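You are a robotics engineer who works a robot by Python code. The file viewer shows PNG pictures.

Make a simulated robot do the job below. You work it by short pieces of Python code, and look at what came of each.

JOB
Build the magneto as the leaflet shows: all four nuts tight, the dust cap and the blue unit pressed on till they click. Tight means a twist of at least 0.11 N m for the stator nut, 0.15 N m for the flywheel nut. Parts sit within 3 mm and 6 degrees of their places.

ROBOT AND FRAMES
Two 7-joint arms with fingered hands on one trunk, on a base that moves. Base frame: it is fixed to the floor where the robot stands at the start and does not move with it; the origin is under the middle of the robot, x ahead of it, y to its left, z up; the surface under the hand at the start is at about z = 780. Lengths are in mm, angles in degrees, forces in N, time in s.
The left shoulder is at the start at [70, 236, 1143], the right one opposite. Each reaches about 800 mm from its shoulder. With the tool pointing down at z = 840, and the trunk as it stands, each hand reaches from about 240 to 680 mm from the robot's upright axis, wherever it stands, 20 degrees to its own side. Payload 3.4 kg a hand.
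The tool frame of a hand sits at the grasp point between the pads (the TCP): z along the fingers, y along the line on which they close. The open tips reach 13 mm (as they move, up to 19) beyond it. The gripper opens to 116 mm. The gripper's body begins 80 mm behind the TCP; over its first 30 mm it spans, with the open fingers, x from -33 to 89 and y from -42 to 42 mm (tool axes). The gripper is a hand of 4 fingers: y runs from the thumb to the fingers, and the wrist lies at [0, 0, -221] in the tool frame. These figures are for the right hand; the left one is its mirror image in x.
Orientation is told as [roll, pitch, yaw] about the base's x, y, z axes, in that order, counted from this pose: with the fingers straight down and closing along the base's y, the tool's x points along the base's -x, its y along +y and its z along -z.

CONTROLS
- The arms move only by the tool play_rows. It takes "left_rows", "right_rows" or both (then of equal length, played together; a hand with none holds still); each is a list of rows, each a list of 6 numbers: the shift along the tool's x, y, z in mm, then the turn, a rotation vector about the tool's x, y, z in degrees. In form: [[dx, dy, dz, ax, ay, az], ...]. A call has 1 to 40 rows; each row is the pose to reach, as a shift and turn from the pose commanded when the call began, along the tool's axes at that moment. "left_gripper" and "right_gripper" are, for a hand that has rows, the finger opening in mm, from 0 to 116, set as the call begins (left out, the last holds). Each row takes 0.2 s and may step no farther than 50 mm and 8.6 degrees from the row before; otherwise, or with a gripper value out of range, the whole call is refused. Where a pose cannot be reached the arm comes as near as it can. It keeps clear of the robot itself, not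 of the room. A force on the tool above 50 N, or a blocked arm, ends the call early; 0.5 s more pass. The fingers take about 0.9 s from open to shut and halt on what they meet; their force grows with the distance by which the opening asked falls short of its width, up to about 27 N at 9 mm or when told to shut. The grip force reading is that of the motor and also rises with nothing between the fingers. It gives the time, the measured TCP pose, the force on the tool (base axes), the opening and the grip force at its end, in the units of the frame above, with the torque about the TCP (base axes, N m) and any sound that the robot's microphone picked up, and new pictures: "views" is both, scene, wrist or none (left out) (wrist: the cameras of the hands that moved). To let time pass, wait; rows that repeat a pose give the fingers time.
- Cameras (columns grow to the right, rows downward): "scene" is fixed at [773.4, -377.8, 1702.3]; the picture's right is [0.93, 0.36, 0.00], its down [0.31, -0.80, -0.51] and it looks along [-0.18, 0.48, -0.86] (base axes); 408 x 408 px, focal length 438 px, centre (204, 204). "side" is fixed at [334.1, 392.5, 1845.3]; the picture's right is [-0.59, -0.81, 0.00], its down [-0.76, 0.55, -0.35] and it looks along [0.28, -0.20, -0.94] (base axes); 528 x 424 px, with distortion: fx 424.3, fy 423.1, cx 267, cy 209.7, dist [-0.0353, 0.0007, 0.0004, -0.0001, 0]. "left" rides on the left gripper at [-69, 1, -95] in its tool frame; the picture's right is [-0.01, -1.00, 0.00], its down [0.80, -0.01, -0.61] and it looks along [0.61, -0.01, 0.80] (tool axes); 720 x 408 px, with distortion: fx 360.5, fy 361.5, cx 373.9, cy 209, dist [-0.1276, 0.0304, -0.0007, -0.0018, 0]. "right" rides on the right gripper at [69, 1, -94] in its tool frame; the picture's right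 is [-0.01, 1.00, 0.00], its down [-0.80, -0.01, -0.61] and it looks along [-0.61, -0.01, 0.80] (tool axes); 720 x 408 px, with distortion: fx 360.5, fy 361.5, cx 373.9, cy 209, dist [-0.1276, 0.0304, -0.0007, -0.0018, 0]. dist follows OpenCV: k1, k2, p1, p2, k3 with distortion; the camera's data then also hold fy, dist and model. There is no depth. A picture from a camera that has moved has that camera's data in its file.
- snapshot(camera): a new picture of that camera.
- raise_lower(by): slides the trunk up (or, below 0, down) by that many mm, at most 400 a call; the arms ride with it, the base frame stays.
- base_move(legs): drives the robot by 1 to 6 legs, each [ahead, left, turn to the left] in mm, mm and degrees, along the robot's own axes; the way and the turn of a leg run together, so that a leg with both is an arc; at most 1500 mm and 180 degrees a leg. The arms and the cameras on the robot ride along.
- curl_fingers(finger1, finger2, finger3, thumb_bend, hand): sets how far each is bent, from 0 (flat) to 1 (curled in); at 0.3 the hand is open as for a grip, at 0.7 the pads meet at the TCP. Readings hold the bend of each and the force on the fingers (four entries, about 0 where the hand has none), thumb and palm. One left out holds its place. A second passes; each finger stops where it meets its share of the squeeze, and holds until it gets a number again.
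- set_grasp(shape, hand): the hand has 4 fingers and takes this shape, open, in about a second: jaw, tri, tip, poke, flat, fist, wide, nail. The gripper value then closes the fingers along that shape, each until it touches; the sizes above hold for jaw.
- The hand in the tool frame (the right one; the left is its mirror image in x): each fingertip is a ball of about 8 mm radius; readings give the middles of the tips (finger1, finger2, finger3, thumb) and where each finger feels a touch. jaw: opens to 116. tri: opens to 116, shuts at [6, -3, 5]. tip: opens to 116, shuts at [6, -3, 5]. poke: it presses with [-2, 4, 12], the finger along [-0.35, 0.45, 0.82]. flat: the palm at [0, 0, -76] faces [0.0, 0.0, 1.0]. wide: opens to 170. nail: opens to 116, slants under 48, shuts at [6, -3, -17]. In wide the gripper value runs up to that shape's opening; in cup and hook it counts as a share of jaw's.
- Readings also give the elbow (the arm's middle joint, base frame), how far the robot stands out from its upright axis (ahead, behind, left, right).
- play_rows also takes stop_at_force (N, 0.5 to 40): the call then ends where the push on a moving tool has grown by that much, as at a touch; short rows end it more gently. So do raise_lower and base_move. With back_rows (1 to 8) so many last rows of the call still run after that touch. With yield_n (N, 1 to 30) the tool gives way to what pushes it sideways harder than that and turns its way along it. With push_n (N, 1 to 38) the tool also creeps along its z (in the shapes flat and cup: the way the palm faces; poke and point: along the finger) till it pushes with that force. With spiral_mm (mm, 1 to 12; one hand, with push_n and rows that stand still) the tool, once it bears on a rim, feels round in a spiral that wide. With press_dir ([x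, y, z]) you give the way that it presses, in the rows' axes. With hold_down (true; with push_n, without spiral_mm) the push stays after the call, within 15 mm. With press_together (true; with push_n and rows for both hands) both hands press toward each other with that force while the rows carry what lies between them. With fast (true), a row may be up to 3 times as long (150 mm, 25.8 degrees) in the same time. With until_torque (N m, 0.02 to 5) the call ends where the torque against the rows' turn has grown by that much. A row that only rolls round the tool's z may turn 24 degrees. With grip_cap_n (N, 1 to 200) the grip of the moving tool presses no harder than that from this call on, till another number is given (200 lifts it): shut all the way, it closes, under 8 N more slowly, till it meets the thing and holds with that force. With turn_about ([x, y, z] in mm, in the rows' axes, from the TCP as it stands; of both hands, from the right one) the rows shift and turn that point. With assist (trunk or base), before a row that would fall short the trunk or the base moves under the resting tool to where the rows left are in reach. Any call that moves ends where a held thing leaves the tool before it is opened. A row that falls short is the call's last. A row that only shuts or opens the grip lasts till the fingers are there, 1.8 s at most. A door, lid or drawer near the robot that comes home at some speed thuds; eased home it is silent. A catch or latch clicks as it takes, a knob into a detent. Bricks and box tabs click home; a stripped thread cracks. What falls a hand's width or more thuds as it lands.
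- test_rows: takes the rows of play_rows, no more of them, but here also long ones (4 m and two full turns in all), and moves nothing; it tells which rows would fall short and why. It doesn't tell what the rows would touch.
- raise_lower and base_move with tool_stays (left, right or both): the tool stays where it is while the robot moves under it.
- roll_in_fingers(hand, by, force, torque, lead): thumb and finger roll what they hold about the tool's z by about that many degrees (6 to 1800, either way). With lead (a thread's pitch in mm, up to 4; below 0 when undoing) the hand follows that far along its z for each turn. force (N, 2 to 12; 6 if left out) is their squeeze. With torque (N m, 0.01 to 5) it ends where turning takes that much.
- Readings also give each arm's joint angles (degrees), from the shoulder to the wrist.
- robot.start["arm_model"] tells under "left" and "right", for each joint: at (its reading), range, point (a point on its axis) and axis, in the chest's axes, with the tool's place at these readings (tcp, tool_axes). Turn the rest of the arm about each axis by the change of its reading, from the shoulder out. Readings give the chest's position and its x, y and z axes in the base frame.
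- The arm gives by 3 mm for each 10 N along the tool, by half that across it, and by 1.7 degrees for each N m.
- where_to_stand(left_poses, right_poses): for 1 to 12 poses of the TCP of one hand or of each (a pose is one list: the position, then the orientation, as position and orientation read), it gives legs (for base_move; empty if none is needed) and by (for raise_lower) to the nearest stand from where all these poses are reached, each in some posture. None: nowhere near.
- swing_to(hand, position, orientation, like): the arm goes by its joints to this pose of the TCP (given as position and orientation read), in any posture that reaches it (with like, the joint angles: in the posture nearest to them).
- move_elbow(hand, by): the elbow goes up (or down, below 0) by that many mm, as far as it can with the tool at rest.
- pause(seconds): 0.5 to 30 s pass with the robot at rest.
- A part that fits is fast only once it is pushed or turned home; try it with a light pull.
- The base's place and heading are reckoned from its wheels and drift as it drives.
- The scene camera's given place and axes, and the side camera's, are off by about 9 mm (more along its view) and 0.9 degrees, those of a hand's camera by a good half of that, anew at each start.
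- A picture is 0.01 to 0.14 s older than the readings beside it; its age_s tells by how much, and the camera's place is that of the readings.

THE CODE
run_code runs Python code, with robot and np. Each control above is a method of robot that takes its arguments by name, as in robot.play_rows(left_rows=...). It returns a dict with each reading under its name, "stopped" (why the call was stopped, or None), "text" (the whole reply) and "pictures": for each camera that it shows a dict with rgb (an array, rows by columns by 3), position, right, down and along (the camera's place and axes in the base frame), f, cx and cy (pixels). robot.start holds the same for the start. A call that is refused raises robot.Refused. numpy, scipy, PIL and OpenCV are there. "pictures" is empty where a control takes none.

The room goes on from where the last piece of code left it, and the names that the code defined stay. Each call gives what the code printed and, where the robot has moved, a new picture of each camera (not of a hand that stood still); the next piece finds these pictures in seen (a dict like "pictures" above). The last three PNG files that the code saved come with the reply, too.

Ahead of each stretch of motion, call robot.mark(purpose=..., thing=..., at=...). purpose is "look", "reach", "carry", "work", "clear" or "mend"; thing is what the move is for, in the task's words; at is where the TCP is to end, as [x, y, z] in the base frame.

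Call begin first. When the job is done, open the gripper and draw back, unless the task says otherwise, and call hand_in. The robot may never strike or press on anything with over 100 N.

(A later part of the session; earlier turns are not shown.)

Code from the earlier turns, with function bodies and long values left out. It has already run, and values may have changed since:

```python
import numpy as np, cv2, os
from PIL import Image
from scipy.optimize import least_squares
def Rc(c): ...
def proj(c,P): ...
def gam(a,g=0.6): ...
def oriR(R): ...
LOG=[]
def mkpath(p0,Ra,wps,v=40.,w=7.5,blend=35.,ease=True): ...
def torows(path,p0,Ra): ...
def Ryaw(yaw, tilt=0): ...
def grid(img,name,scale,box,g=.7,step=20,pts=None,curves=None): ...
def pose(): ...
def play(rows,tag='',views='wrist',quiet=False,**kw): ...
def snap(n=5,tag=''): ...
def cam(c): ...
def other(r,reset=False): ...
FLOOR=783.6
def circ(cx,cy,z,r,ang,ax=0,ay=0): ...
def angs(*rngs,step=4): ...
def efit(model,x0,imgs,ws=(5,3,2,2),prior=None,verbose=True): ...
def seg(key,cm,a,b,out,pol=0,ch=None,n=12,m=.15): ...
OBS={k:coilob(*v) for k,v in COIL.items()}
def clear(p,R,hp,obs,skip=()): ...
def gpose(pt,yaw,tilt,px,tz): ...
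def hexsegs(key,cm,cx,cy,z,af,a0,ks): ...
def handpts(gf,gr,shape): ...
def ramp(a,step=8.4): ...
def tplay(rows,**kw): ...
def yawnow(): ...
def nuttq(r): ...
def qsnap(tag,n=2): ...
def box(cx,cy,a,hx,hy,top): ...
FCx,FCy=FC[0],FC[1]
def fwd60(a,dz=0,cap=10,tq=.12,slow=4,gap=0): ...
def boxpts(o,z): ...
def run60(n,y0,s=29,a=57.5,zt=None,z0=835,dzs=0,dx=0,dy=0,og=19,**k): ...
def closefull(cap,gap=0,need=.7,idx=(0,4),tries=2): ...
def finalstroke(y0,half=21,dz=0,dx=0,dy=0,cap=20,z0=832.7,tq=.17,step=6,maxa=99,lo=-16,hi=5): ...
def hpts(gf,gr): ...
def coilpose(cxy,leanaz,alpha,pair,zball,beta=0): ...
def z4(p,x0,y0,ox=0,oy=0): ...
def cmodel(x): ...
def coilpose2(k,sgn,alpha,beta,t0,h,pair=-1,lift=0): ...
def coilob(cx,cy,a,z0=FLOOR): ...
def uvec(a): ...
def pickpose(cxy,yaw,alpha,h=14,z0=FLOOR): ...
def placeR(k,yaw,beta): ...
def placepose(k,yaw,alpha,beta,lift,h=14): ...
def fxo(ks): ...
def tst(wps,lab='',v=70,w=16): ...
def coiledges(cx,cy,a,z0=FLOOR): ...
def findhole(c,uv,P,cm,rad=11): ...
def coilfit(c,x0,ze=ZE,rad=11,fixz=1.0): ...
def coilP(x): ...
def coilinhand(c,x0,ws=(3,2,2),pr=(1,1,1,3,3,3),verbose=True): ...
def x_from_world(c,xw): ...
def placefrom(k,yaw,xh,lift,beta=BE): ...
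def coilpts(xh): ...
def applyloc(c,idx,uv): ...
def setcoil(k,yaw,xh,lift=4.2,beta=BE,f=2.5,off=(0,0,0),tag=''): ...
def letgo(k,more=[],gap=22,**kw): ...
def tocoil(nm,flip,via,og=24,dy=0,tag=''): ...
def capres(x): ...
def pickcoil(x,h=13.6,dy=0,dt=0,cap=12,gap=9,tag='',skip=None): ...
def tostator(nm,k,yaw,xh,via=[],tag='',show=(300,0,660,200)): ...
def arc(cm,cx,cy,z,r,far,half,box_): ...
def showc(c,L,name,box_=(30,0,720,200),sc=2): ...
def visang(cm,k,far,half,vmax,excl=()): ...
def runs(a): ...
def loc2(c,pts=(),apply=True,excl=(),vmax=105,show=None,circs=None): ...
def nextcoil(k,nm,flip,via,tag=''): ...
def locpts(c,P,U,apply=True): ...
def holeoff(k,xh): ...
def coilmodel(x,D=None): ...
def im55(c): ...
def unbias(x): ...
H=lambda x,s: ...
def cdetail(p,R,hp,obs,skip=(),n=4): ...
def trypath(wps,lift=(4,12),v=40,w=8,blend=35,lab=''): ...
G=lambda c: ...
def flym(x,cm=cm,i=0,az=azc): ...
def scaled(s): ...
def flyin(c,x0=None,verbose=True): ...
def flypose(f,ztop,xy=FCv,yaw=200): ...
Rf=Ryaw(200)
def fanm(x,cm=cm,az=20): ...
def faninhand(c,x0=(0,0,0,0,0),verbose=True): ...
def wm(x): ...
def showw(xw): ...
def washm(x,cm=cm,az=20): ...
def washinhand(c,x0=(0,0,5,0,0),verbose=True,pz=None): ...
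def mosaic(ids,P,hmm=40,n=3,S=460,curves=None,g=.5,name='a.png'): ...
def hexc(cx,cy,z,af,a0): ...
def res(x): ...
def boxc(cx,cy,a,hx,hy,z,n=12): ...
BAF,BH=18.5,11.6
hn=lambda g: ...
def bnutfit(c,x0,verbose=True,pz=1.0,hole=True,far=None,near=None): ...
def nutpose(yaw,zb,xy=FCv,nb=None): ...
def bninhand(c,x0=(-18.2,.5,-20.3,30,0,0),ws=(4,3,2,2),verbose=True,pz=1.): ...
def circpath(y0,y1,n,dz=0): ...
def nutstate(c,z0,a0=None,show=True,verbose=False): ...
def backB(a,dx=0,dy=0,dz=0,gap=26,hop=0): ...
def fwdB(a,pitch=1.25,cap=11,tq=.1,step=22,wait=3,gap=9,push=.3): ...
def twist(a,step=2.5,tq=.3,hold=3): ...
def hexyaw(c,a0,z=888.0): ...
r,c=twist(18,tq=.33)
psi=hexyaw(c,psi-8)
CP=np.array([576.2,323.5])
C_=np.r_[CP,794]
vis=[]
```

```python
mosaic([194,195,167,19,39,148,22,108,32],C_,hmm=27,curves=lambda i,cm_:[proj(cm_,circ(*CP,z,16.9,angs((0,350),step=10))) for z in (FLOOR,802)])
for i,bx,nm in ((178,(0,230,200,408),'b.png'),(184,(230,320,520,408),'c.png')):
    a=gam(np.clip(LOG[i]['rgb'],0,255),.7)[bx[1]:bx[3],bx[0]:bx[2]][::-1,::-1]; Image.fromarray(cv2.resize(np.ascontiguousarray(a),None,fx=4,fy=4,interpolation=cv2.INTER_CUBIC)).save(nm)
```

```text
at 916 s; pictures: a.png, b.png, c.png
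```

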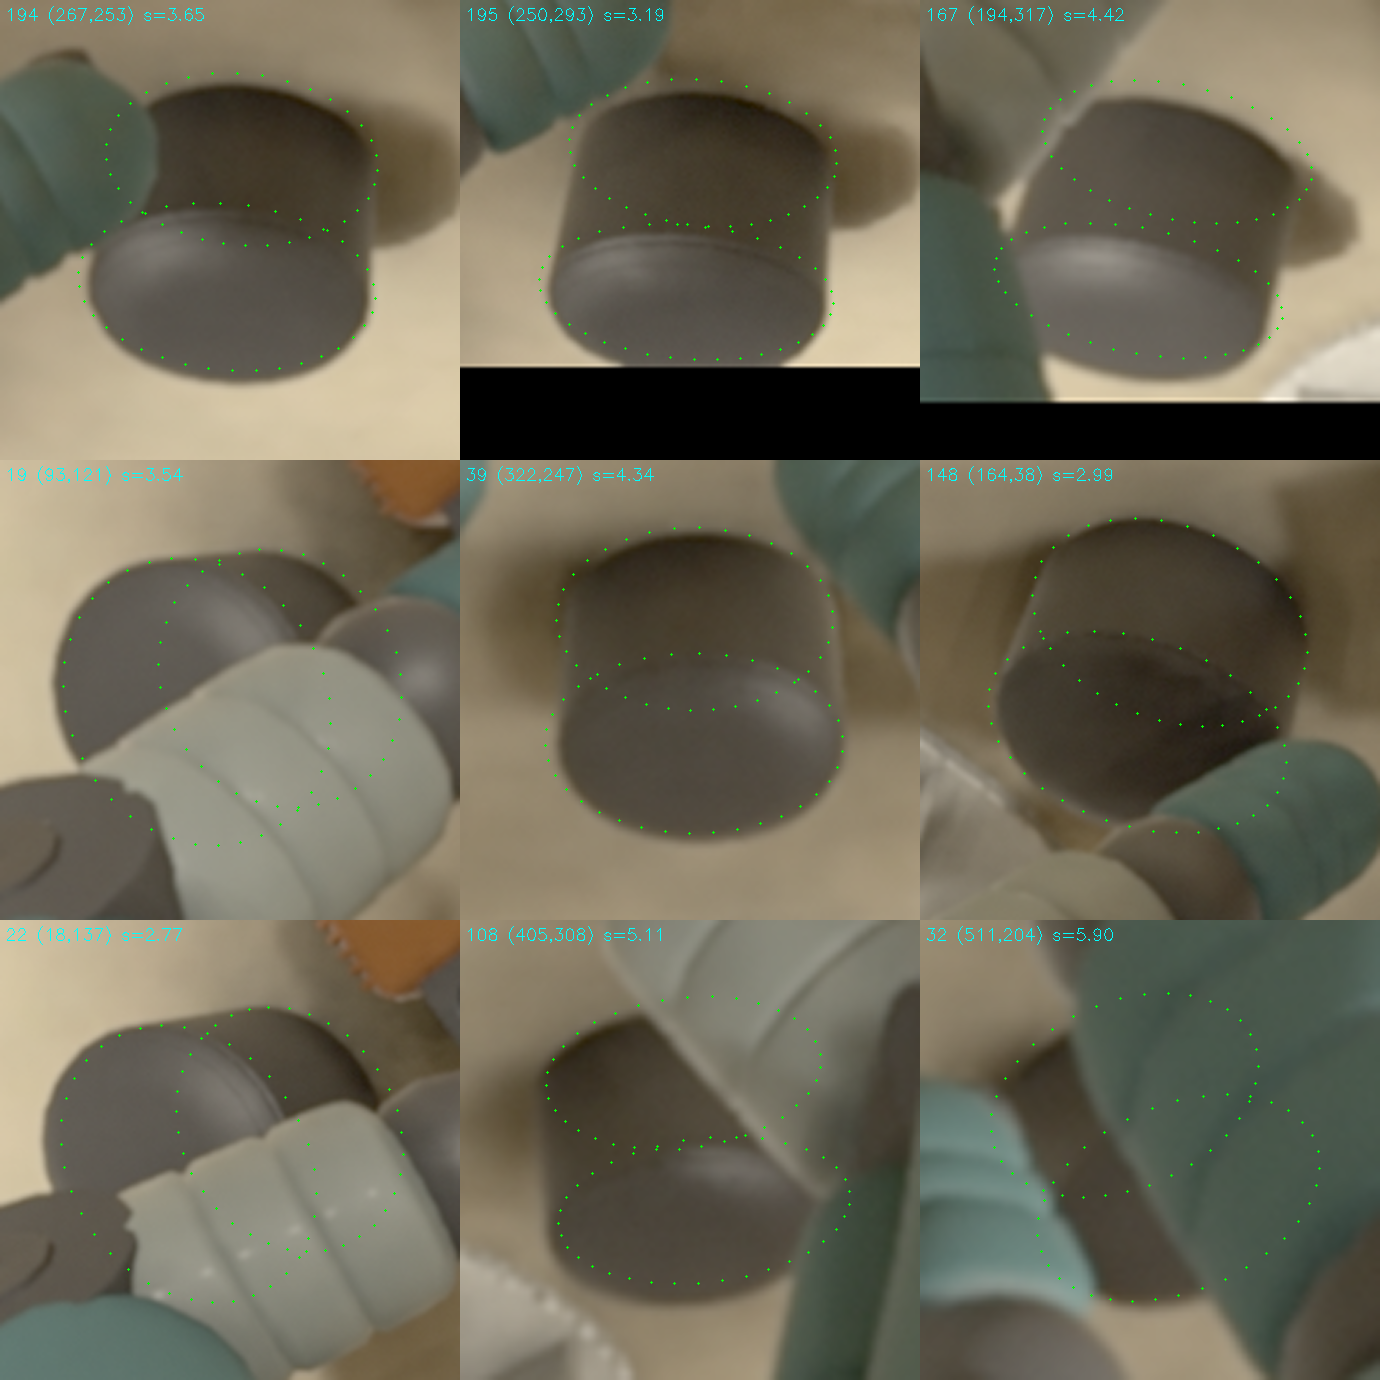

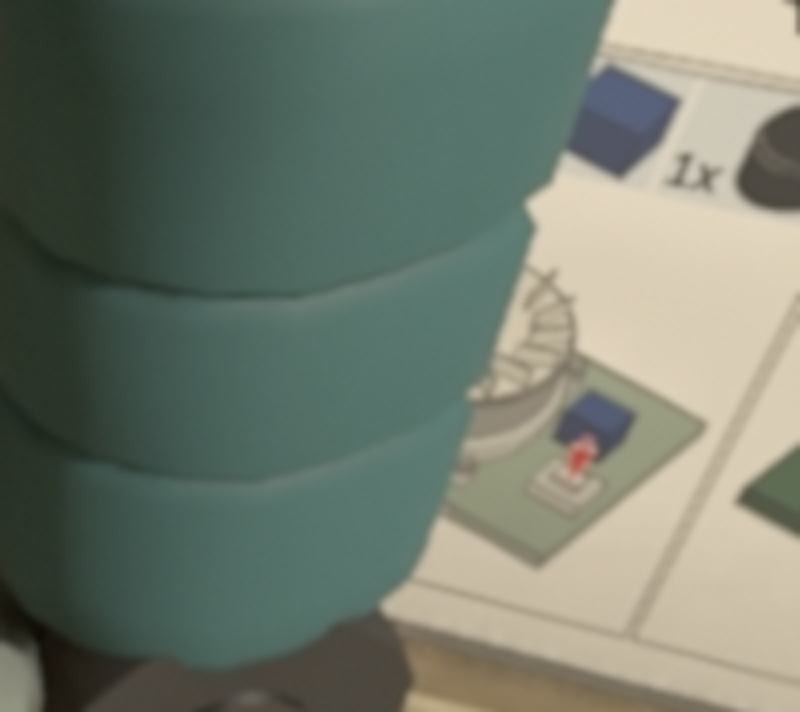

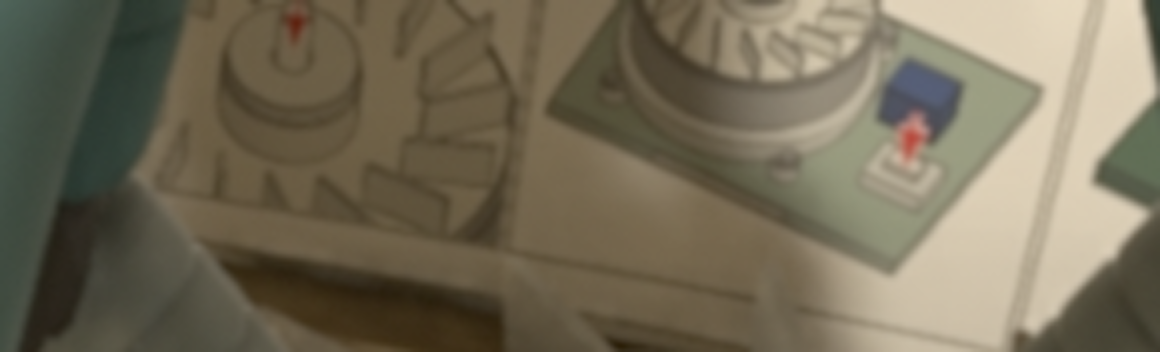

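```python
SK=np.array([735.3,-227.6,808.]); vis=[]
for i,c_ in enumerate(LOG):
    if 'pe' not in c_: continue
    cm_=cam(c_); q=(SK-cm_['position'])@Rc(cm_)
    if q[2]>30 and abs(q[0]/q[2])<1.3 and abs(q[1]/q[2])<.7:
        u=proj(cm_,SK)[0]
        if 20<u[0]<700 and 10<u[1]<400: vis.append(i)
print(vis)
mosaic([181,193,192,201,207,213],SK,hmm=48,g=.7,curves=lambda i,cm_:[proj(cm_,boxc(*SK[:2],110.3,12,8,811.8,n=6))])
for yw in (110.3,290.3):
    for z in (850,815):
        print(yw,z,robot.where_to_stand(left_poses=[[735.3,-227.6,z,0,0,(yw+180)%360-180]]))
```

```text
[10, 11, 12, 13, 16, 17, 18, 68, 69, 70, 72, 73, 74, 76, 77, 78, 79, 80, 81, 82, 83, 84, 85, 86, 87, 88, 89, 90, 91, 92, 93, 94, 95, 96, 97, 98, 99, 100, 101, 102, 103, 104, 105, 106, 107, 110, 111, 112, 113, 114, 115, 116, 117, 118, 119, 120, 121, 122, 123, 124, 125, 126, 127, 128, 129, 130, 131, 132, 133, 134, 135, 136, 137, 138, 139, 140, 141, 142, 143, 144, 145, 146, 152, 153, 154, 155, 156, 157, 158, 159, 160, 161, 162, 163, 164, 165, 170, 171, 172, 173, 174, 179, 180, 181, 185, 186, 192, 193, 200, 201, 202, 203, 204, 205, 206, 207, 208, 213]
110.3 850 {'stopped': None, 'text': 'legs: [[0.0, 0.0, -30.0]]\nby: 0.0', 'legs': [[0.0, 0.0, -30.0]], 'by': 0.0, 'pictures': {}}
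110.3 815 {'stopped': None, 'text': 'legs: [[75.0, -75.0, 0.0], [0.0, 0.0, -15.0]]\nby: 0.0', 'legs': [[75.0, -75.0, 0.0], [0.0, 0.0, -15.0]], 'by': 0.0, 'pictures': {}}
290.3 850 {'stopped': None, 'text': 'legs: [[0.0, 0.0, -30.0]]\nby: 0.0', 'legs': [[0.0, 0.0, -30.0]], 'by': 0.0, 'pictures': {}}
290.3 815 {'stopped': None, 'text': 'legs: [[75.0, -75.0, 0.0], [0.0, 0.0, -15.0]]\nby: 0.0', 'legs': [[75.0, -75.0, 0.0], [0.0, 0.0, -15.0]], 'by': 0.0, 'pictures': {}}
at 916 s; pictures: scene, side, a.png
```

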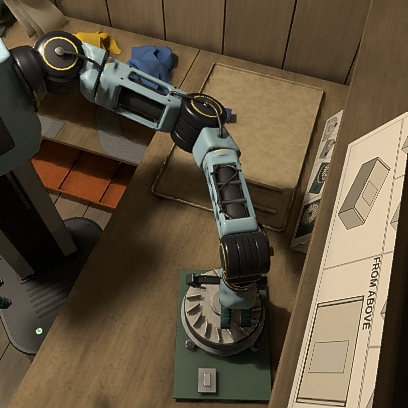

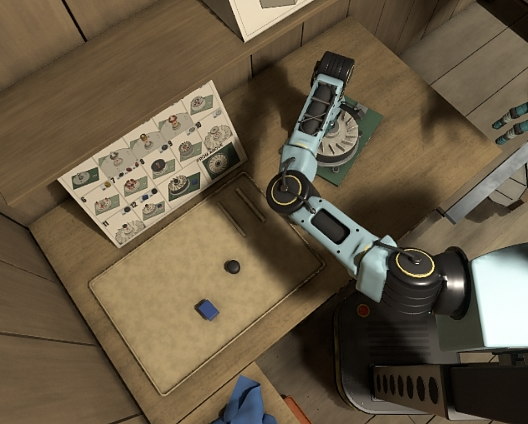

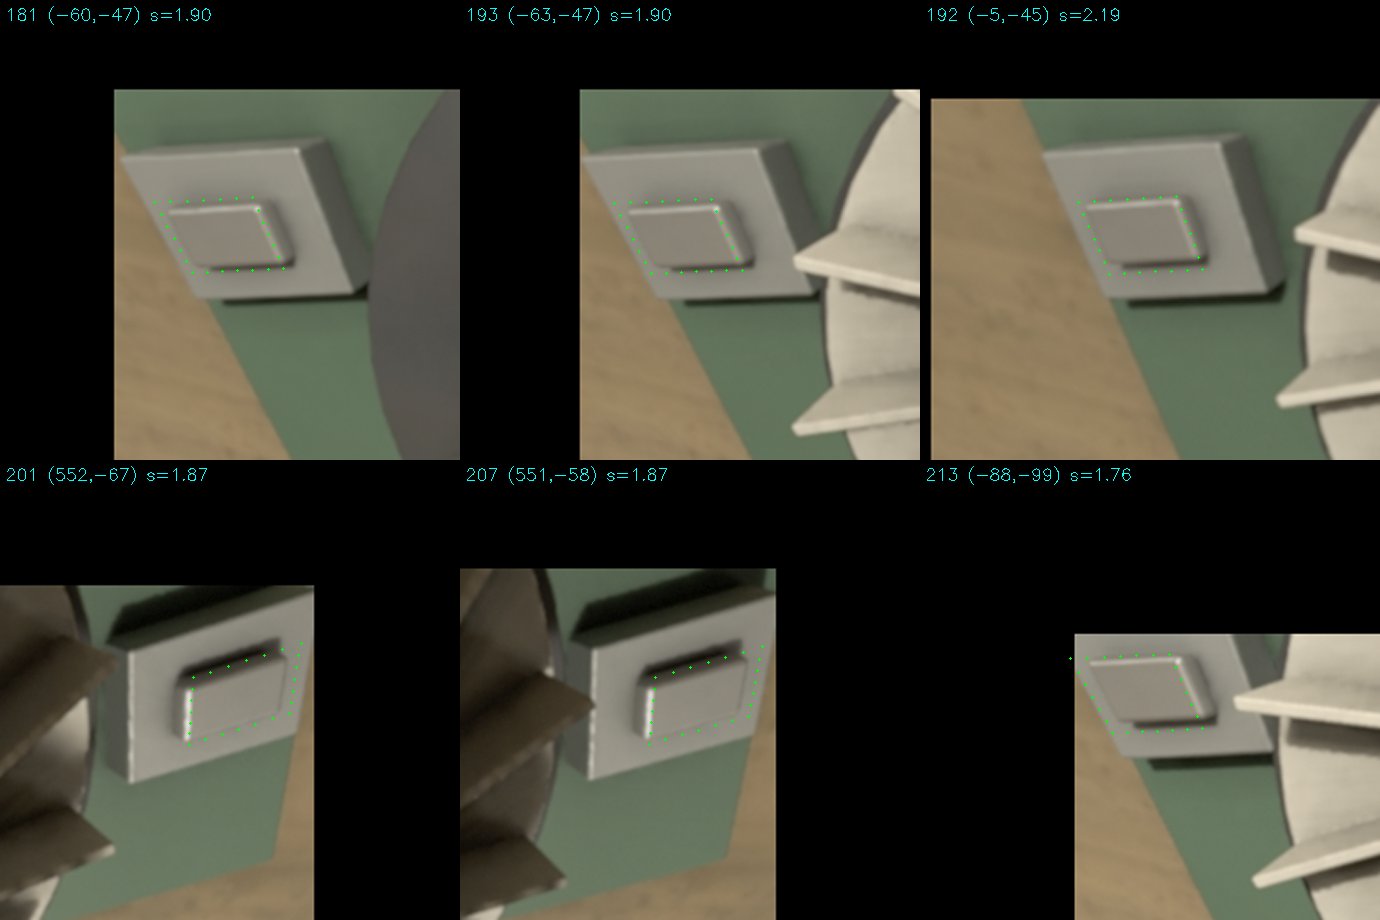

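```python
pa,Ra_=pose()
for yw,tl in [(290.3,0),(290.3,-8),(290.3,-12),(290.3,-16),(110.3,8),(110.3,12),(110.3,16)]:
    R=Ryaw(yw,tl); lean=-(R[:,2]*221); 
    wps=[(pa+[0,0,60],Ra_),(np.array([730,-200,900.]),Ryaw((yw+200)/2,tl/2)),(np.array([735.3,-227.6,860]),R),(np.array([735.3,-227.6,820]),R)]
    rows=torows(mkpath(pa,Ra_,wps,v=45,w=16,ease=False),pa,Ra_); print(yw,tl,lean.round(),len(rows),robot.test_rows(left_rows=rows)['text'].split('\n')[0][:200])
def rectsegs(key,cm_,cx,cy,a,hx,hy,z,ks,pol=0,n=8,m=.18):
    u_,v_=uvec(a),uvec(a+90); C=[np.array([cx,cy,z])+sx*hx*u_+sy*hy*v_ for sx,sy in ((1,-1),(1,1),(-1,1),(-1,-1))]; N=[u_,v_,-u_,-v_]
    return [seg(key,cm_,C[k],C[(k+1)%4],N[k],pol,n=n,m=m) for k in ks]
cand=[i for i in vis if 60<proj(cam(LOG[i]),SK)[0][0]<660 and proj(cam(LOG[i]),SK)[0][1]>40]
print([(i,LOG[i]['tag'],proj(cam(LOG[i]),SK)[0].round().tolist()) for i in cand if i<20 or i>143])
```

```text
290.3 0 [ -0.  -0. 221.] 8 every row is in reach
290.3 -8 [-11.  29. 219.] 8 every row is in reach
290.3 -12 [-16.  43. 216.] 8 every row is in reach
290.3 -16 [-21.  57. 212.] 8 every row is in reach
110.3 8 [-11.  29. 219.] 8 every row is in reach
110.3 12 [-16.  43. 216.] 8 every row is in reach
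110.3 16 [-21.  57. 212.] 8 every row is in reach
[(10, 'bear6', [172.0, 110.0]), (11, 'bear7', [102.0, 169.0]), (13, 'bear9', [141.0, 134.0]), (16, 'sl4', [183.0, 176.0]), (17, 'sl6', [100.0, 290.0]), (18, 'sl7', [173.0, 190.0]), (144, 'c4b', [66.0, 333.0]), (152, 'c2a', [515.0, 356.0]), (153, 'c2b', [522.0, 369.0]), (154, 'c2c', [166.0, 169.0]), (155, 'c2d', [159.0, 186.0]), (156, 'c2e', [157.0, 190.0]), (157, 'c2f', [156.0, 189.0]), (158, 'c1a', [540.0, 347.0]), (159, 'c1b', [542.0, 364.0]), (160, 'c1c', [364.0, 233.0]), (161, 'c1d', [363.0, 252.0]), (162, 'reda', [486.0, 355.0]), (163, 'redb', [490.0, 370.0]), (164, 'redc', [481.0, 211.0]), (165, 'redd', [489.0, 229.0]), (170, 'over black winding', [305.0, 363.0]), (171, 'black', [306.0, 376.0]), (172, 'black over pins', [281.0, 218.0]), (173, 'black on pins', [279.0, 243.0]), (174, 'coils done', [297.0, 184.0]), (179, 'fly over shaft', [130.0, 46.0]), (180, 'tip in bore', [92.0, 62.0]), (181, 'fly down', [62.0, 74.0]), (185, 'fan over hub', [101.0, 60.0]), (186, 'fan down', [71.0, 77.0]), (192, 'washer over shaft', [100.0, 60.0]), (200, 'f1', [511.0, 262.0]), (202, 'f2', [508.0, 264.0]), (204, 'f', [507.0, 265.0]), (206, 'f', [508.0, 267.0]), (208, 'f', [508.0, 266.0])]
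at 916 s; pictures: scene, side
```

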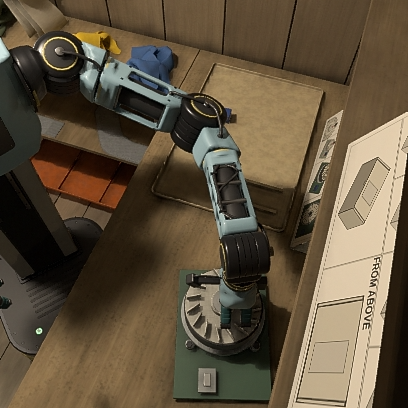

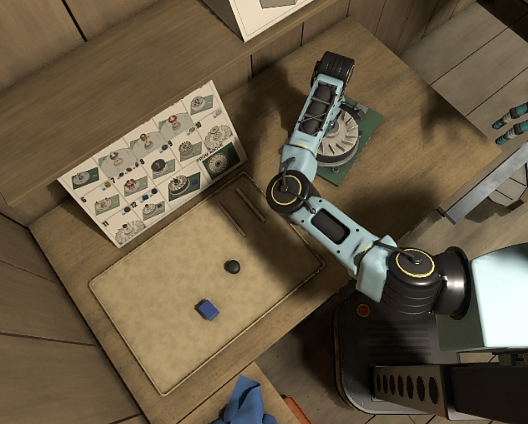

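```python
for z in (826,805):
  for ex in (0,15,30,45):
    R=Ryaw(290.3); P=np.array([735.3,-227.6,0])+ex*uvec(-39)
    wps=[(pa+[0,0,60],Ra_),(np.array([730,-200,900.]),Ryaw(245)),(P+[0,0,860],R),(P+[0,0,z],R)]
    rows=torows(mkpath(pa,Ra_,wps,v=45,w=16,ease=False),pa,Ra_); print(z,ex,robot.test_rows(left_rows=rows)['text'].split('\n')[0][:150])
mosaic([181,201,11,17,13,192],SK,hmm=36,g=.7)
```

```text
826 0 every row is in reach
826 15 left hand would fall short: row 8 (row 8: the arm is stretched; short by 10.0 mm and 1.0 degrees; the last pose is in reach with the trunk moved by -5
826 30 left hand would fall short: row 7, 8 (row 7: the arm is stretched; short by 9.0 mm and 6.0 degrees; no clear posture reaches the last pose from here; 
826 45 left hand would fall short: row 7, 8 (row 7: the arm is stretched; short by 24.0 mm and 16.0 degrees; no clear posture reaches the last pose from here
805 0 every row is in reach
805 15 left hand would fall short: row 9 (row 9: the arm is stretched; short by 40.0 mm and 0.0 degrees; the last pose is in reach with the trunk moved by -5
805 30 left hand would fall short: row 8, 9 (row 8: the arm is stretched; short by 26.0 mm and 10.0 degrees; no clear posture reaches the last pose from here
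805 45 left hand would fall short: row 7, 8, 9 (row 7: the arm is stretched; short by 16.0 mm and 8.0 degrees; no clear posture reaches the last pose from he
at 916 s; pictures: scene, side, a.png
```

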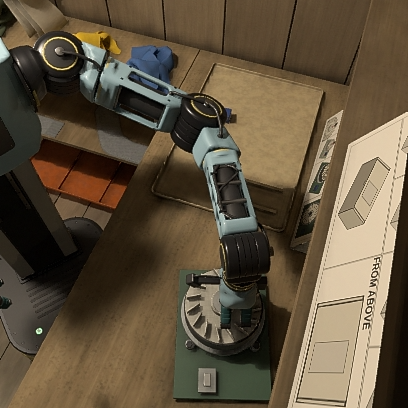

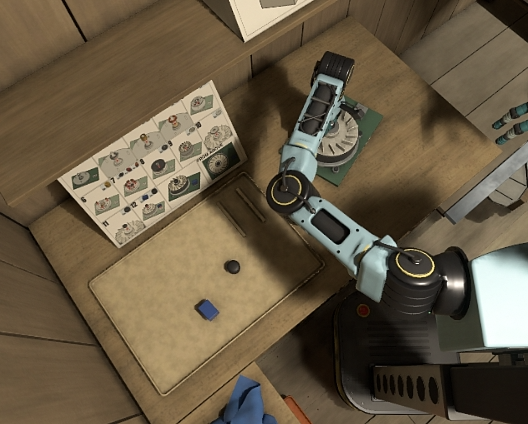

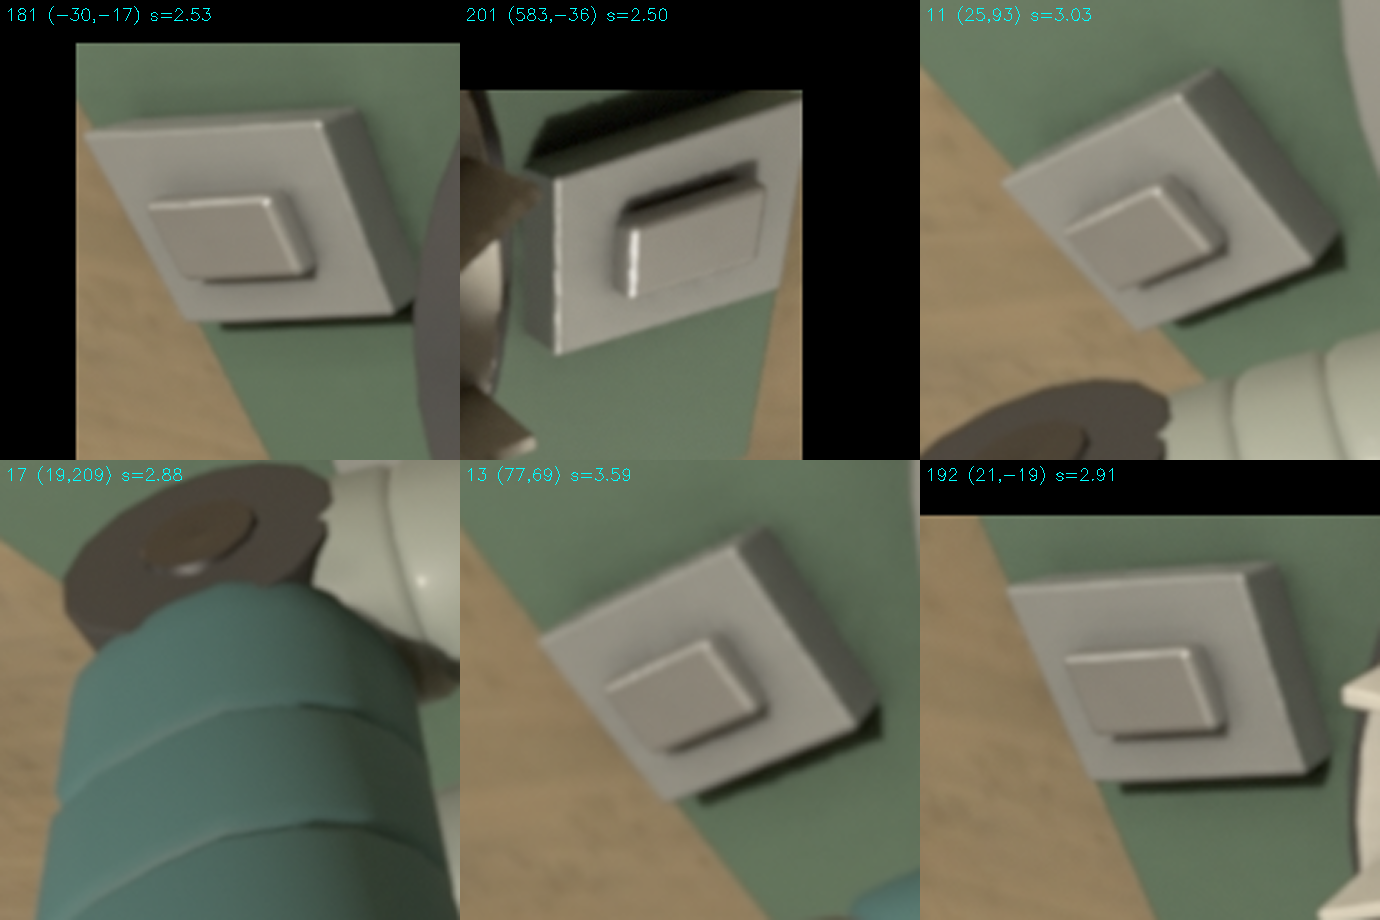

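```python
def rc(cx,cy,a,hx,hy,z): return np.array([np.array([cx,cy,z])+sx*hx*uvec(a)+sy*hy*uvec(a+90) for sx,sy in ((1,-1),(1,1),(-1,1),(-1,-1))])
pk={181:((-30,-17,2.53),[(86,132),(321,121),(396,315),(187,321)],[(356,106)],[(149,202),(270,199),(301,275),(184,278)]),
    201:((583,-36,2.50),[(98,179),(96,354),(317,288)],[(62,166)],[(173,228),(171,297),(297,258),(306,184)]),
    11:((25,93,3.03),[(82,182),(259,94),(394,263),(220,330)],[(294,67),(421,231)],[(146,235),(239,186),(292,254),(198,291)]),
    13:((77,69,3.59),[(80,181),(274,82),(396,268),(208,341)],[(304,66),(421,239)],[(146,228),(248,179),(297,252),(196,293)])}
def res(x):
    o=[]
    for j,(i,((x0,y0,s),pt,pb,kt)) in enumerate(pk.items()):
        cm_=cam(LOG[i]); sh=x[10+2*j:12+2*j]
        for pts,C in ((pt,rc(x[0],x[1],x[2],x[3],x[4],x[5])),(pb,rc(x[0],x[1],x[2],x[3],x[4],x[6])),(kt,rc(x[0],x[1],x[2],x[7],x[8],x[9]))):
            U=proj(cm_,C)+sh
            for p_ in pts:
                u=(np.array(p_)+.5)/s-.5+[x0,y0]; dd=U-u; o.append(dd[np.argmin(np.linalg.norm(dd,axis=1))])
        o.append(sh*.3)
    return np.concatenate(o)
rr=least_squares(res,np.r_[735,-227,110.3,22,18,805,792,11,7,811,np.zeros(8)]); xs=rr.x; print(xs.round(2),np.sqrt(np.mean(rr.fun**2)))
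mosaic([194,195,19,148,6,187],np.array([523.3,431.2,800]),hmm=36,g=.5,curves=lambda i,cm_:[proj(cm_,rc(523.3,431.2,8.5,19.5,14.8,z)) for z in (FLOOR,810.6)])
```

```text
[ 734.27 -225.79  110.33   21.19   16.5   806.66  796.59   11.23    6.31  812.47    0.35    0.77   -0.55   -0.17   -2.49    0.28   -1.41   -0.37] 0.5045284668458097
at 916 s; pictures: a.png
```

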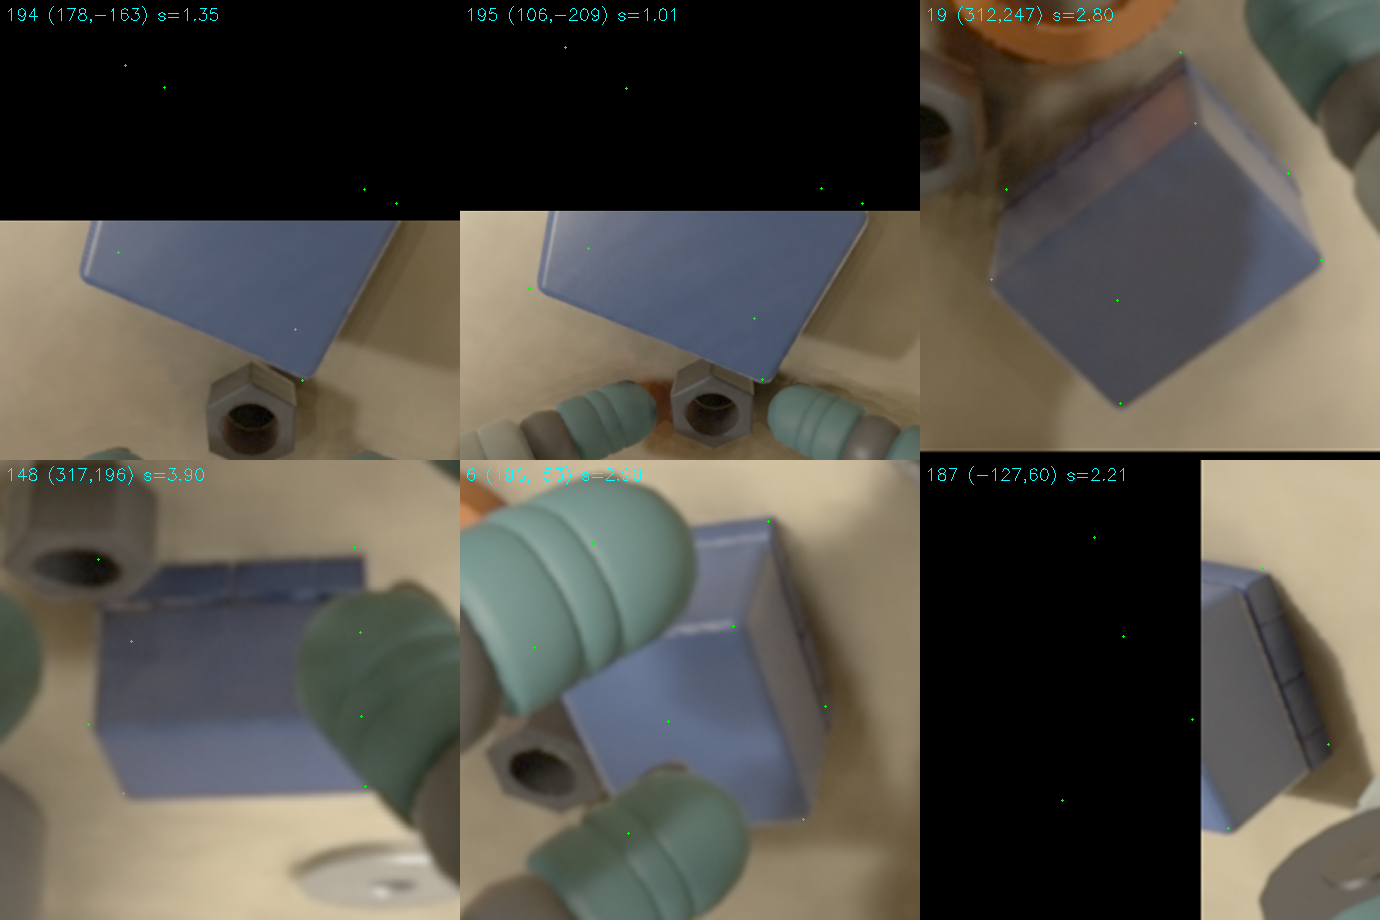

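```python
SKF=xs[:10].copy()
pk={194:((178,-163,1.35),[(78,277),(307,383)],[]),195:((106,-209,1.01),[(77,289),(309,385),(409,217)],[]),
    19:((312,247,2.80),[(71,285),(200,410),(405,262),(277,127)],[(264,55)]),148:((317,196,3.90),[(95,272),(127,340)],[(364,95)]),187:((-127,60,2.21),[(311,373)],[(348,114),(411,293)])}
def res(x):
    o=[]
    for j,(i,((x0,y0,s),pt,pb)) in enumerate(pk.items()):
        cm_=cam(LOG[i]); sh=x[7+2*j:9+2*j]; dd_=np.linalg.norm(cm_['position']-[523,431,800])
        for pts,C in ((pt,rc(*x[:5],x[5])),(pb,rc(*x[:5],x[6]))):
            U=proj(cm_,C)+sh
            for p_ in pts:
                u=(np.array(p_)+.5)/s-.5+[x0,y0]; dd=U-u; o.append(dd[np.argmin(np.linalg.norm(dd,axis=1))]*dd_/150)
        o.append(sh*.3*dd_/150)
    o.append([(x[6]-FLOOR)*.7]); return np.concatenate(o)
rr=least_squares(res,np.r_[523.3,431.5,8.5,19.5,14.8,810.6,FLOOR,np.zeros(10)]); xb=rr.x; print(xb.round(2),np.sqrt(np.mean(rr.fun**2)))
```

```text
[524.1  431.25   7.75  19.81  14.69 810.18 783.13   1.26  -1.49   2.7    4.24   2.17   1.21   3.05   2.5    0.81   1.7 ] 0.7519217262109578
at 916 s; pictures: none, as the robot has not moved
```

```python
BLf=xb[:7].copy(); OBS['blue']=[box(*BLf[:5],810.4)]; OBS['wash']=[('c',FCx,FCy,23.3,877),('c',FCx,FCy,10.7,888.5)]; OBS['cap']=[('c',576.2,323.8,16.4,804.5)]
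OBS['sock']=[box(*SKF[:5],806.7),box(*SKF[:3],SKF[7],SKF[8],812.5)]
TB=-10
gpb=gpose(np.r_[BLf[:2],FLOOR+17.3],BLf[2]+180,TB,0,4.3); hv=(gpb[0]+[0,0,38],gpb[1]); print(gpb[0])
pa,Ra_=pose()
pre=[(pa+[0,0,.8],Ra_),(pa+[0,0,2],Ra_),(pa+[0,0,8],Ra_),(pa+[0,0,20],Ra_)]
wps=[(pa+[0,0,42],Rf),(np.array([660,140,895.]),Ryaw(195,-4)),(hv[0]+[14,-42,20],hv[1]),hv]
path=pre+mkpath(pre[-1][0],Ra_,wps,v=44,w=8,blend=22)
print([clear(p_,R_,handpts([34],[34],'nail'),OBS)[0] for p_,R_ in path]); rows=torows(path,pa,Ra_)
t=robot.test_rows(left_rows=torows(path+[gpb],pa,Ra_))['text']; print(t[:200]); assert 'every row' in t
robot.mark(purpose='reach',thing='blue unit',at=[round(float(v)) for v in gpb[0]])
r=play(rows,left_gripper=34,grip_cap_n=200,tag='to blue')
r=other(robot.set_grasp(shape='jaw',hand='left'))
c=snap(tag='over blue'); cm=cam(c)
def bluefit(c,x0,verbose=True):
    cm=cam(c)
    def m(x): return rectsegs(0,cm,x[0],x[1],x[2],x[4],x[5],x[3],(0,1,3))+rectsegs(0,cm,x[0],x[1],x[2],x[4],x[5],x[3]-27,(2,))
    return efit(m,x0,{0:G(c)},ws=(5,3,2,2),prior=lambda x:np.r_[(x[3]-810.5)*2,(x[4]-19.8)*1.5,(x[5]-14.7)*1.5],verbose=verbose)
xbl,cu=bluefit(c,[*BLf[:3],810.5,19.8,14.7]); grid(c['rgb'],'a.png',5,(240,40,480,240),curves=cu,g=.55,step=10)
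```

```text
[524.84 431.35 805.13]
[-0.3, 0.9, 6.2, 12.6, 20.6, 20.7, 40.4, 44.1, 65.4, 81.7, 107.7, 103.7, 102.4, 94.0, 78.5, 73.3, 67.4, 53.5, 41.8, 38.9]
every row is in reach
left fingertips at the last pose, as now bent (base frame): [[510.0, 417.0, 824.0], [546.0, 429.0, 817.0], [545.0, 438.0, 819.0], [506.0, 442.0, 825.0]]
rows 20 innov [-1.72 -1.32 -3.11] [-0.19  0.05  0.27]
t 922.9 stopped: None
  pos [522.4, 429.6, 840.4] [0.2, -10.1, -172.0] est [523.98 430.69 841.58] [   0.09  -10.04 -172.13]
  F [-0.2, -0.4, -0.5] M [-0.01, 0.02, 0.02] gap 34.0 grip 0.1 ff [0.0, 0.0, 0.1, 0.1, 0.0, 0.0]
  tips [[-19.2, 24.0, -17.5], [18.7, 24.3, -17.3], [18.8, -23.5, -17.2], [-19.1, -25.0, -17.7]] bend [0.62, 0.62, 0.62, 0.48]
  q [50.3, 132.4, -98.8, 100.5, 115.2, -59.3, -89.2] elbow [326.8, 380.8, 1247.5] chest z 1146.1
t 923.8 stopped: None
  pos [522.6, 429.6, 840.4] [0.1, -10.1, -171.9] est [523.98 430.69 841.58] [   0.09  -10.04 -172.13]
  F [-0.6, 0.3, 0.3] M [-0.02, 0.01, 0.0] gap 113.7 grip 0.1 ff [0.0, 0.0, 0.1, 0.0, 0.0, 0.0]
  tips [[-19.1, 65.5, 5.8], [18.6, 64.3, 5.3], [18.8, -64.1, 5.4], [-19.0, -65.9, 5.3]] bend [0.31, 0.31, 0.31, 0.31]
  q [50.2, 132.4, -98.7, 100.5, 115.1, -59.2, -89.0] elbow [325.4, 380.6, 1245.5] chest z 1146.1
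LOG 214 over blue
fit [525.19 432.07   7.74 810.53  20.31  15.4 ] | rms [(8, 0.11), (8, 0.27), (8, 0.08), (8, 0.09)]
at 924 s; pictures: scene, left, side, a.png
```

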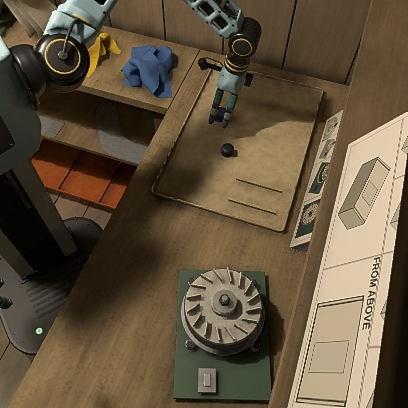

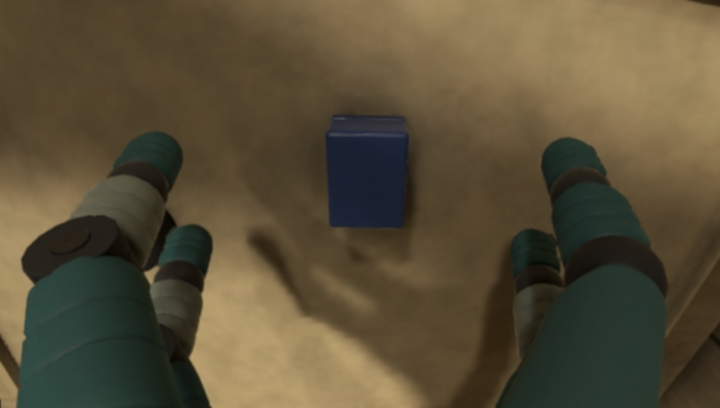

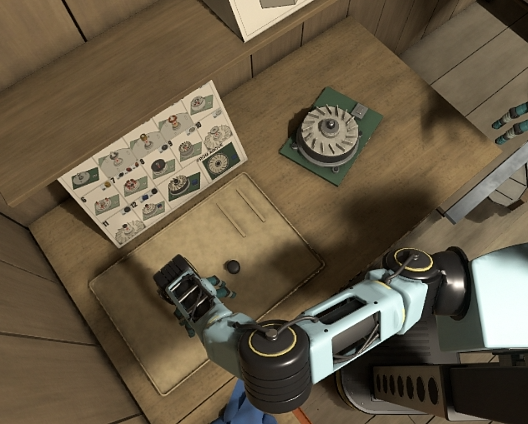

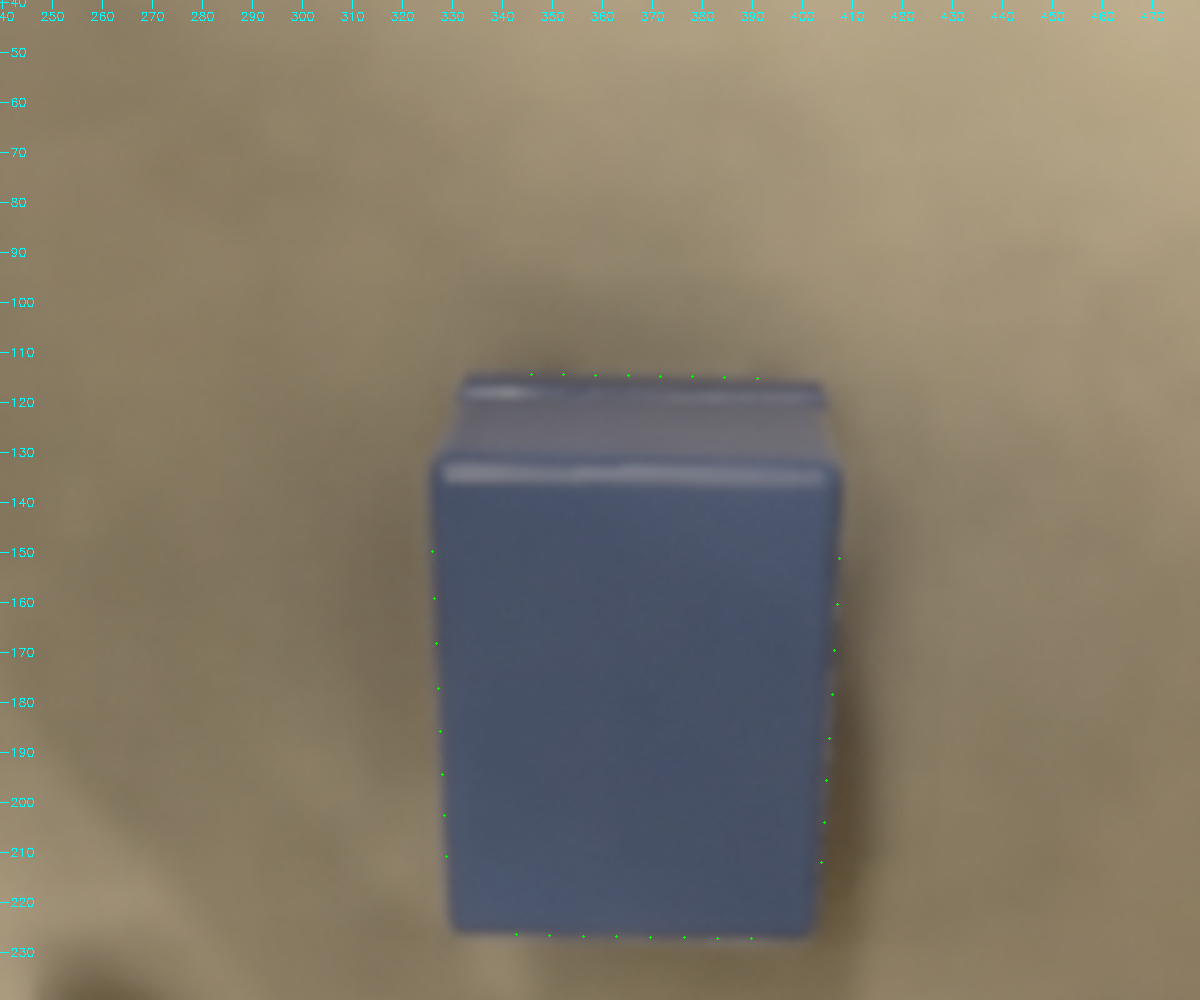

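```python
pa,Ra_=pose(); pg,Rg=gpose(np.r_[xbl[:2]-.3*uvec(7.7)[:2],FLOOR+17.3+.8],xbl[2]+180,TB,0,4.3); print(pg-pa); D=pa[2]-pg[2]
OBS['blue']=[box(*xbl[:3],20.2,15.3,810.6)]
path=[(np.r_[pg[:2],pa[2]-z],Rg) for z in (4,11,19,26,31,D-1.5,D)]
print([clear(p_,R_,hpts([40],[40]),OBS) for p_,R_ in path])
r=play(torows(path,pa,Ra_),left_gripper=40,stop_at_force=3,tag='round blue')
c=snap(tag='round blue'); xb2,cu=bluefit(c,xbl); print('top centre in hand',c['Re'].T@(np.r_[xb2[:2],xb2[3]]-c['pe']),'mid',c['Re'].T@(np.r_[xb2[:2],xb2[3]-9.5]-c['pe']))
grid(c['rgb'],'a.png',5,(240,90,480,310),curves=cu,g=.55,step=10)
```

```text
[  1.66   1.44 -35.65]
[(15.1, 'blue'), (9.6, 'blue'), (5.4, 'blue'), (4.7, 'blue'), (4.7, 'blue'), (4.7, 'blue'), (4.7, 'blue')]
rows 7 innov [-0.55  0.03 -1.25] [-0.04  0.17 -0.19]
t 926.0 stopped: None
  pos [524.0, 431.9, 805.0] [0.0, -10.2, -172.4] est [525.45 432.14 805.52] [   0.    -10.06 -172.32]
  F [1.3, 0.5, 0.4] M [0.04, -0.04, -0.01] gap 39.4 grip 0.0 ff [0.0, 0.1, 0.0, 0.1, 0.1, 0.1]
  tips [[-19.4, 27.3, 4.9], [19.0, 28.3, 4.4], [18.8, -27.4, 4.9], [-19.3, -28.3, 4.5]] bend [0.56, 0.56, 0.56, 0.56]
  q [51.6, 127.2, -103.9, 97.1, 114.6, -54.9, -89.5] elbow [344.7, 385.5, 1231.2] chest z 1146.1
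LOG 215 round blue
fit [524.63 431.1    7.79 810.54  20.29  15.64] | rms [(7, 0.28), (6, 0.17), (8, 0.19), (8, 0.05)]
top centre in hand [-1.82  0.92 -4.78] mid [-0.16  0.92  4.57]
at 926 s; pictures: scene, left, side, a.png
```

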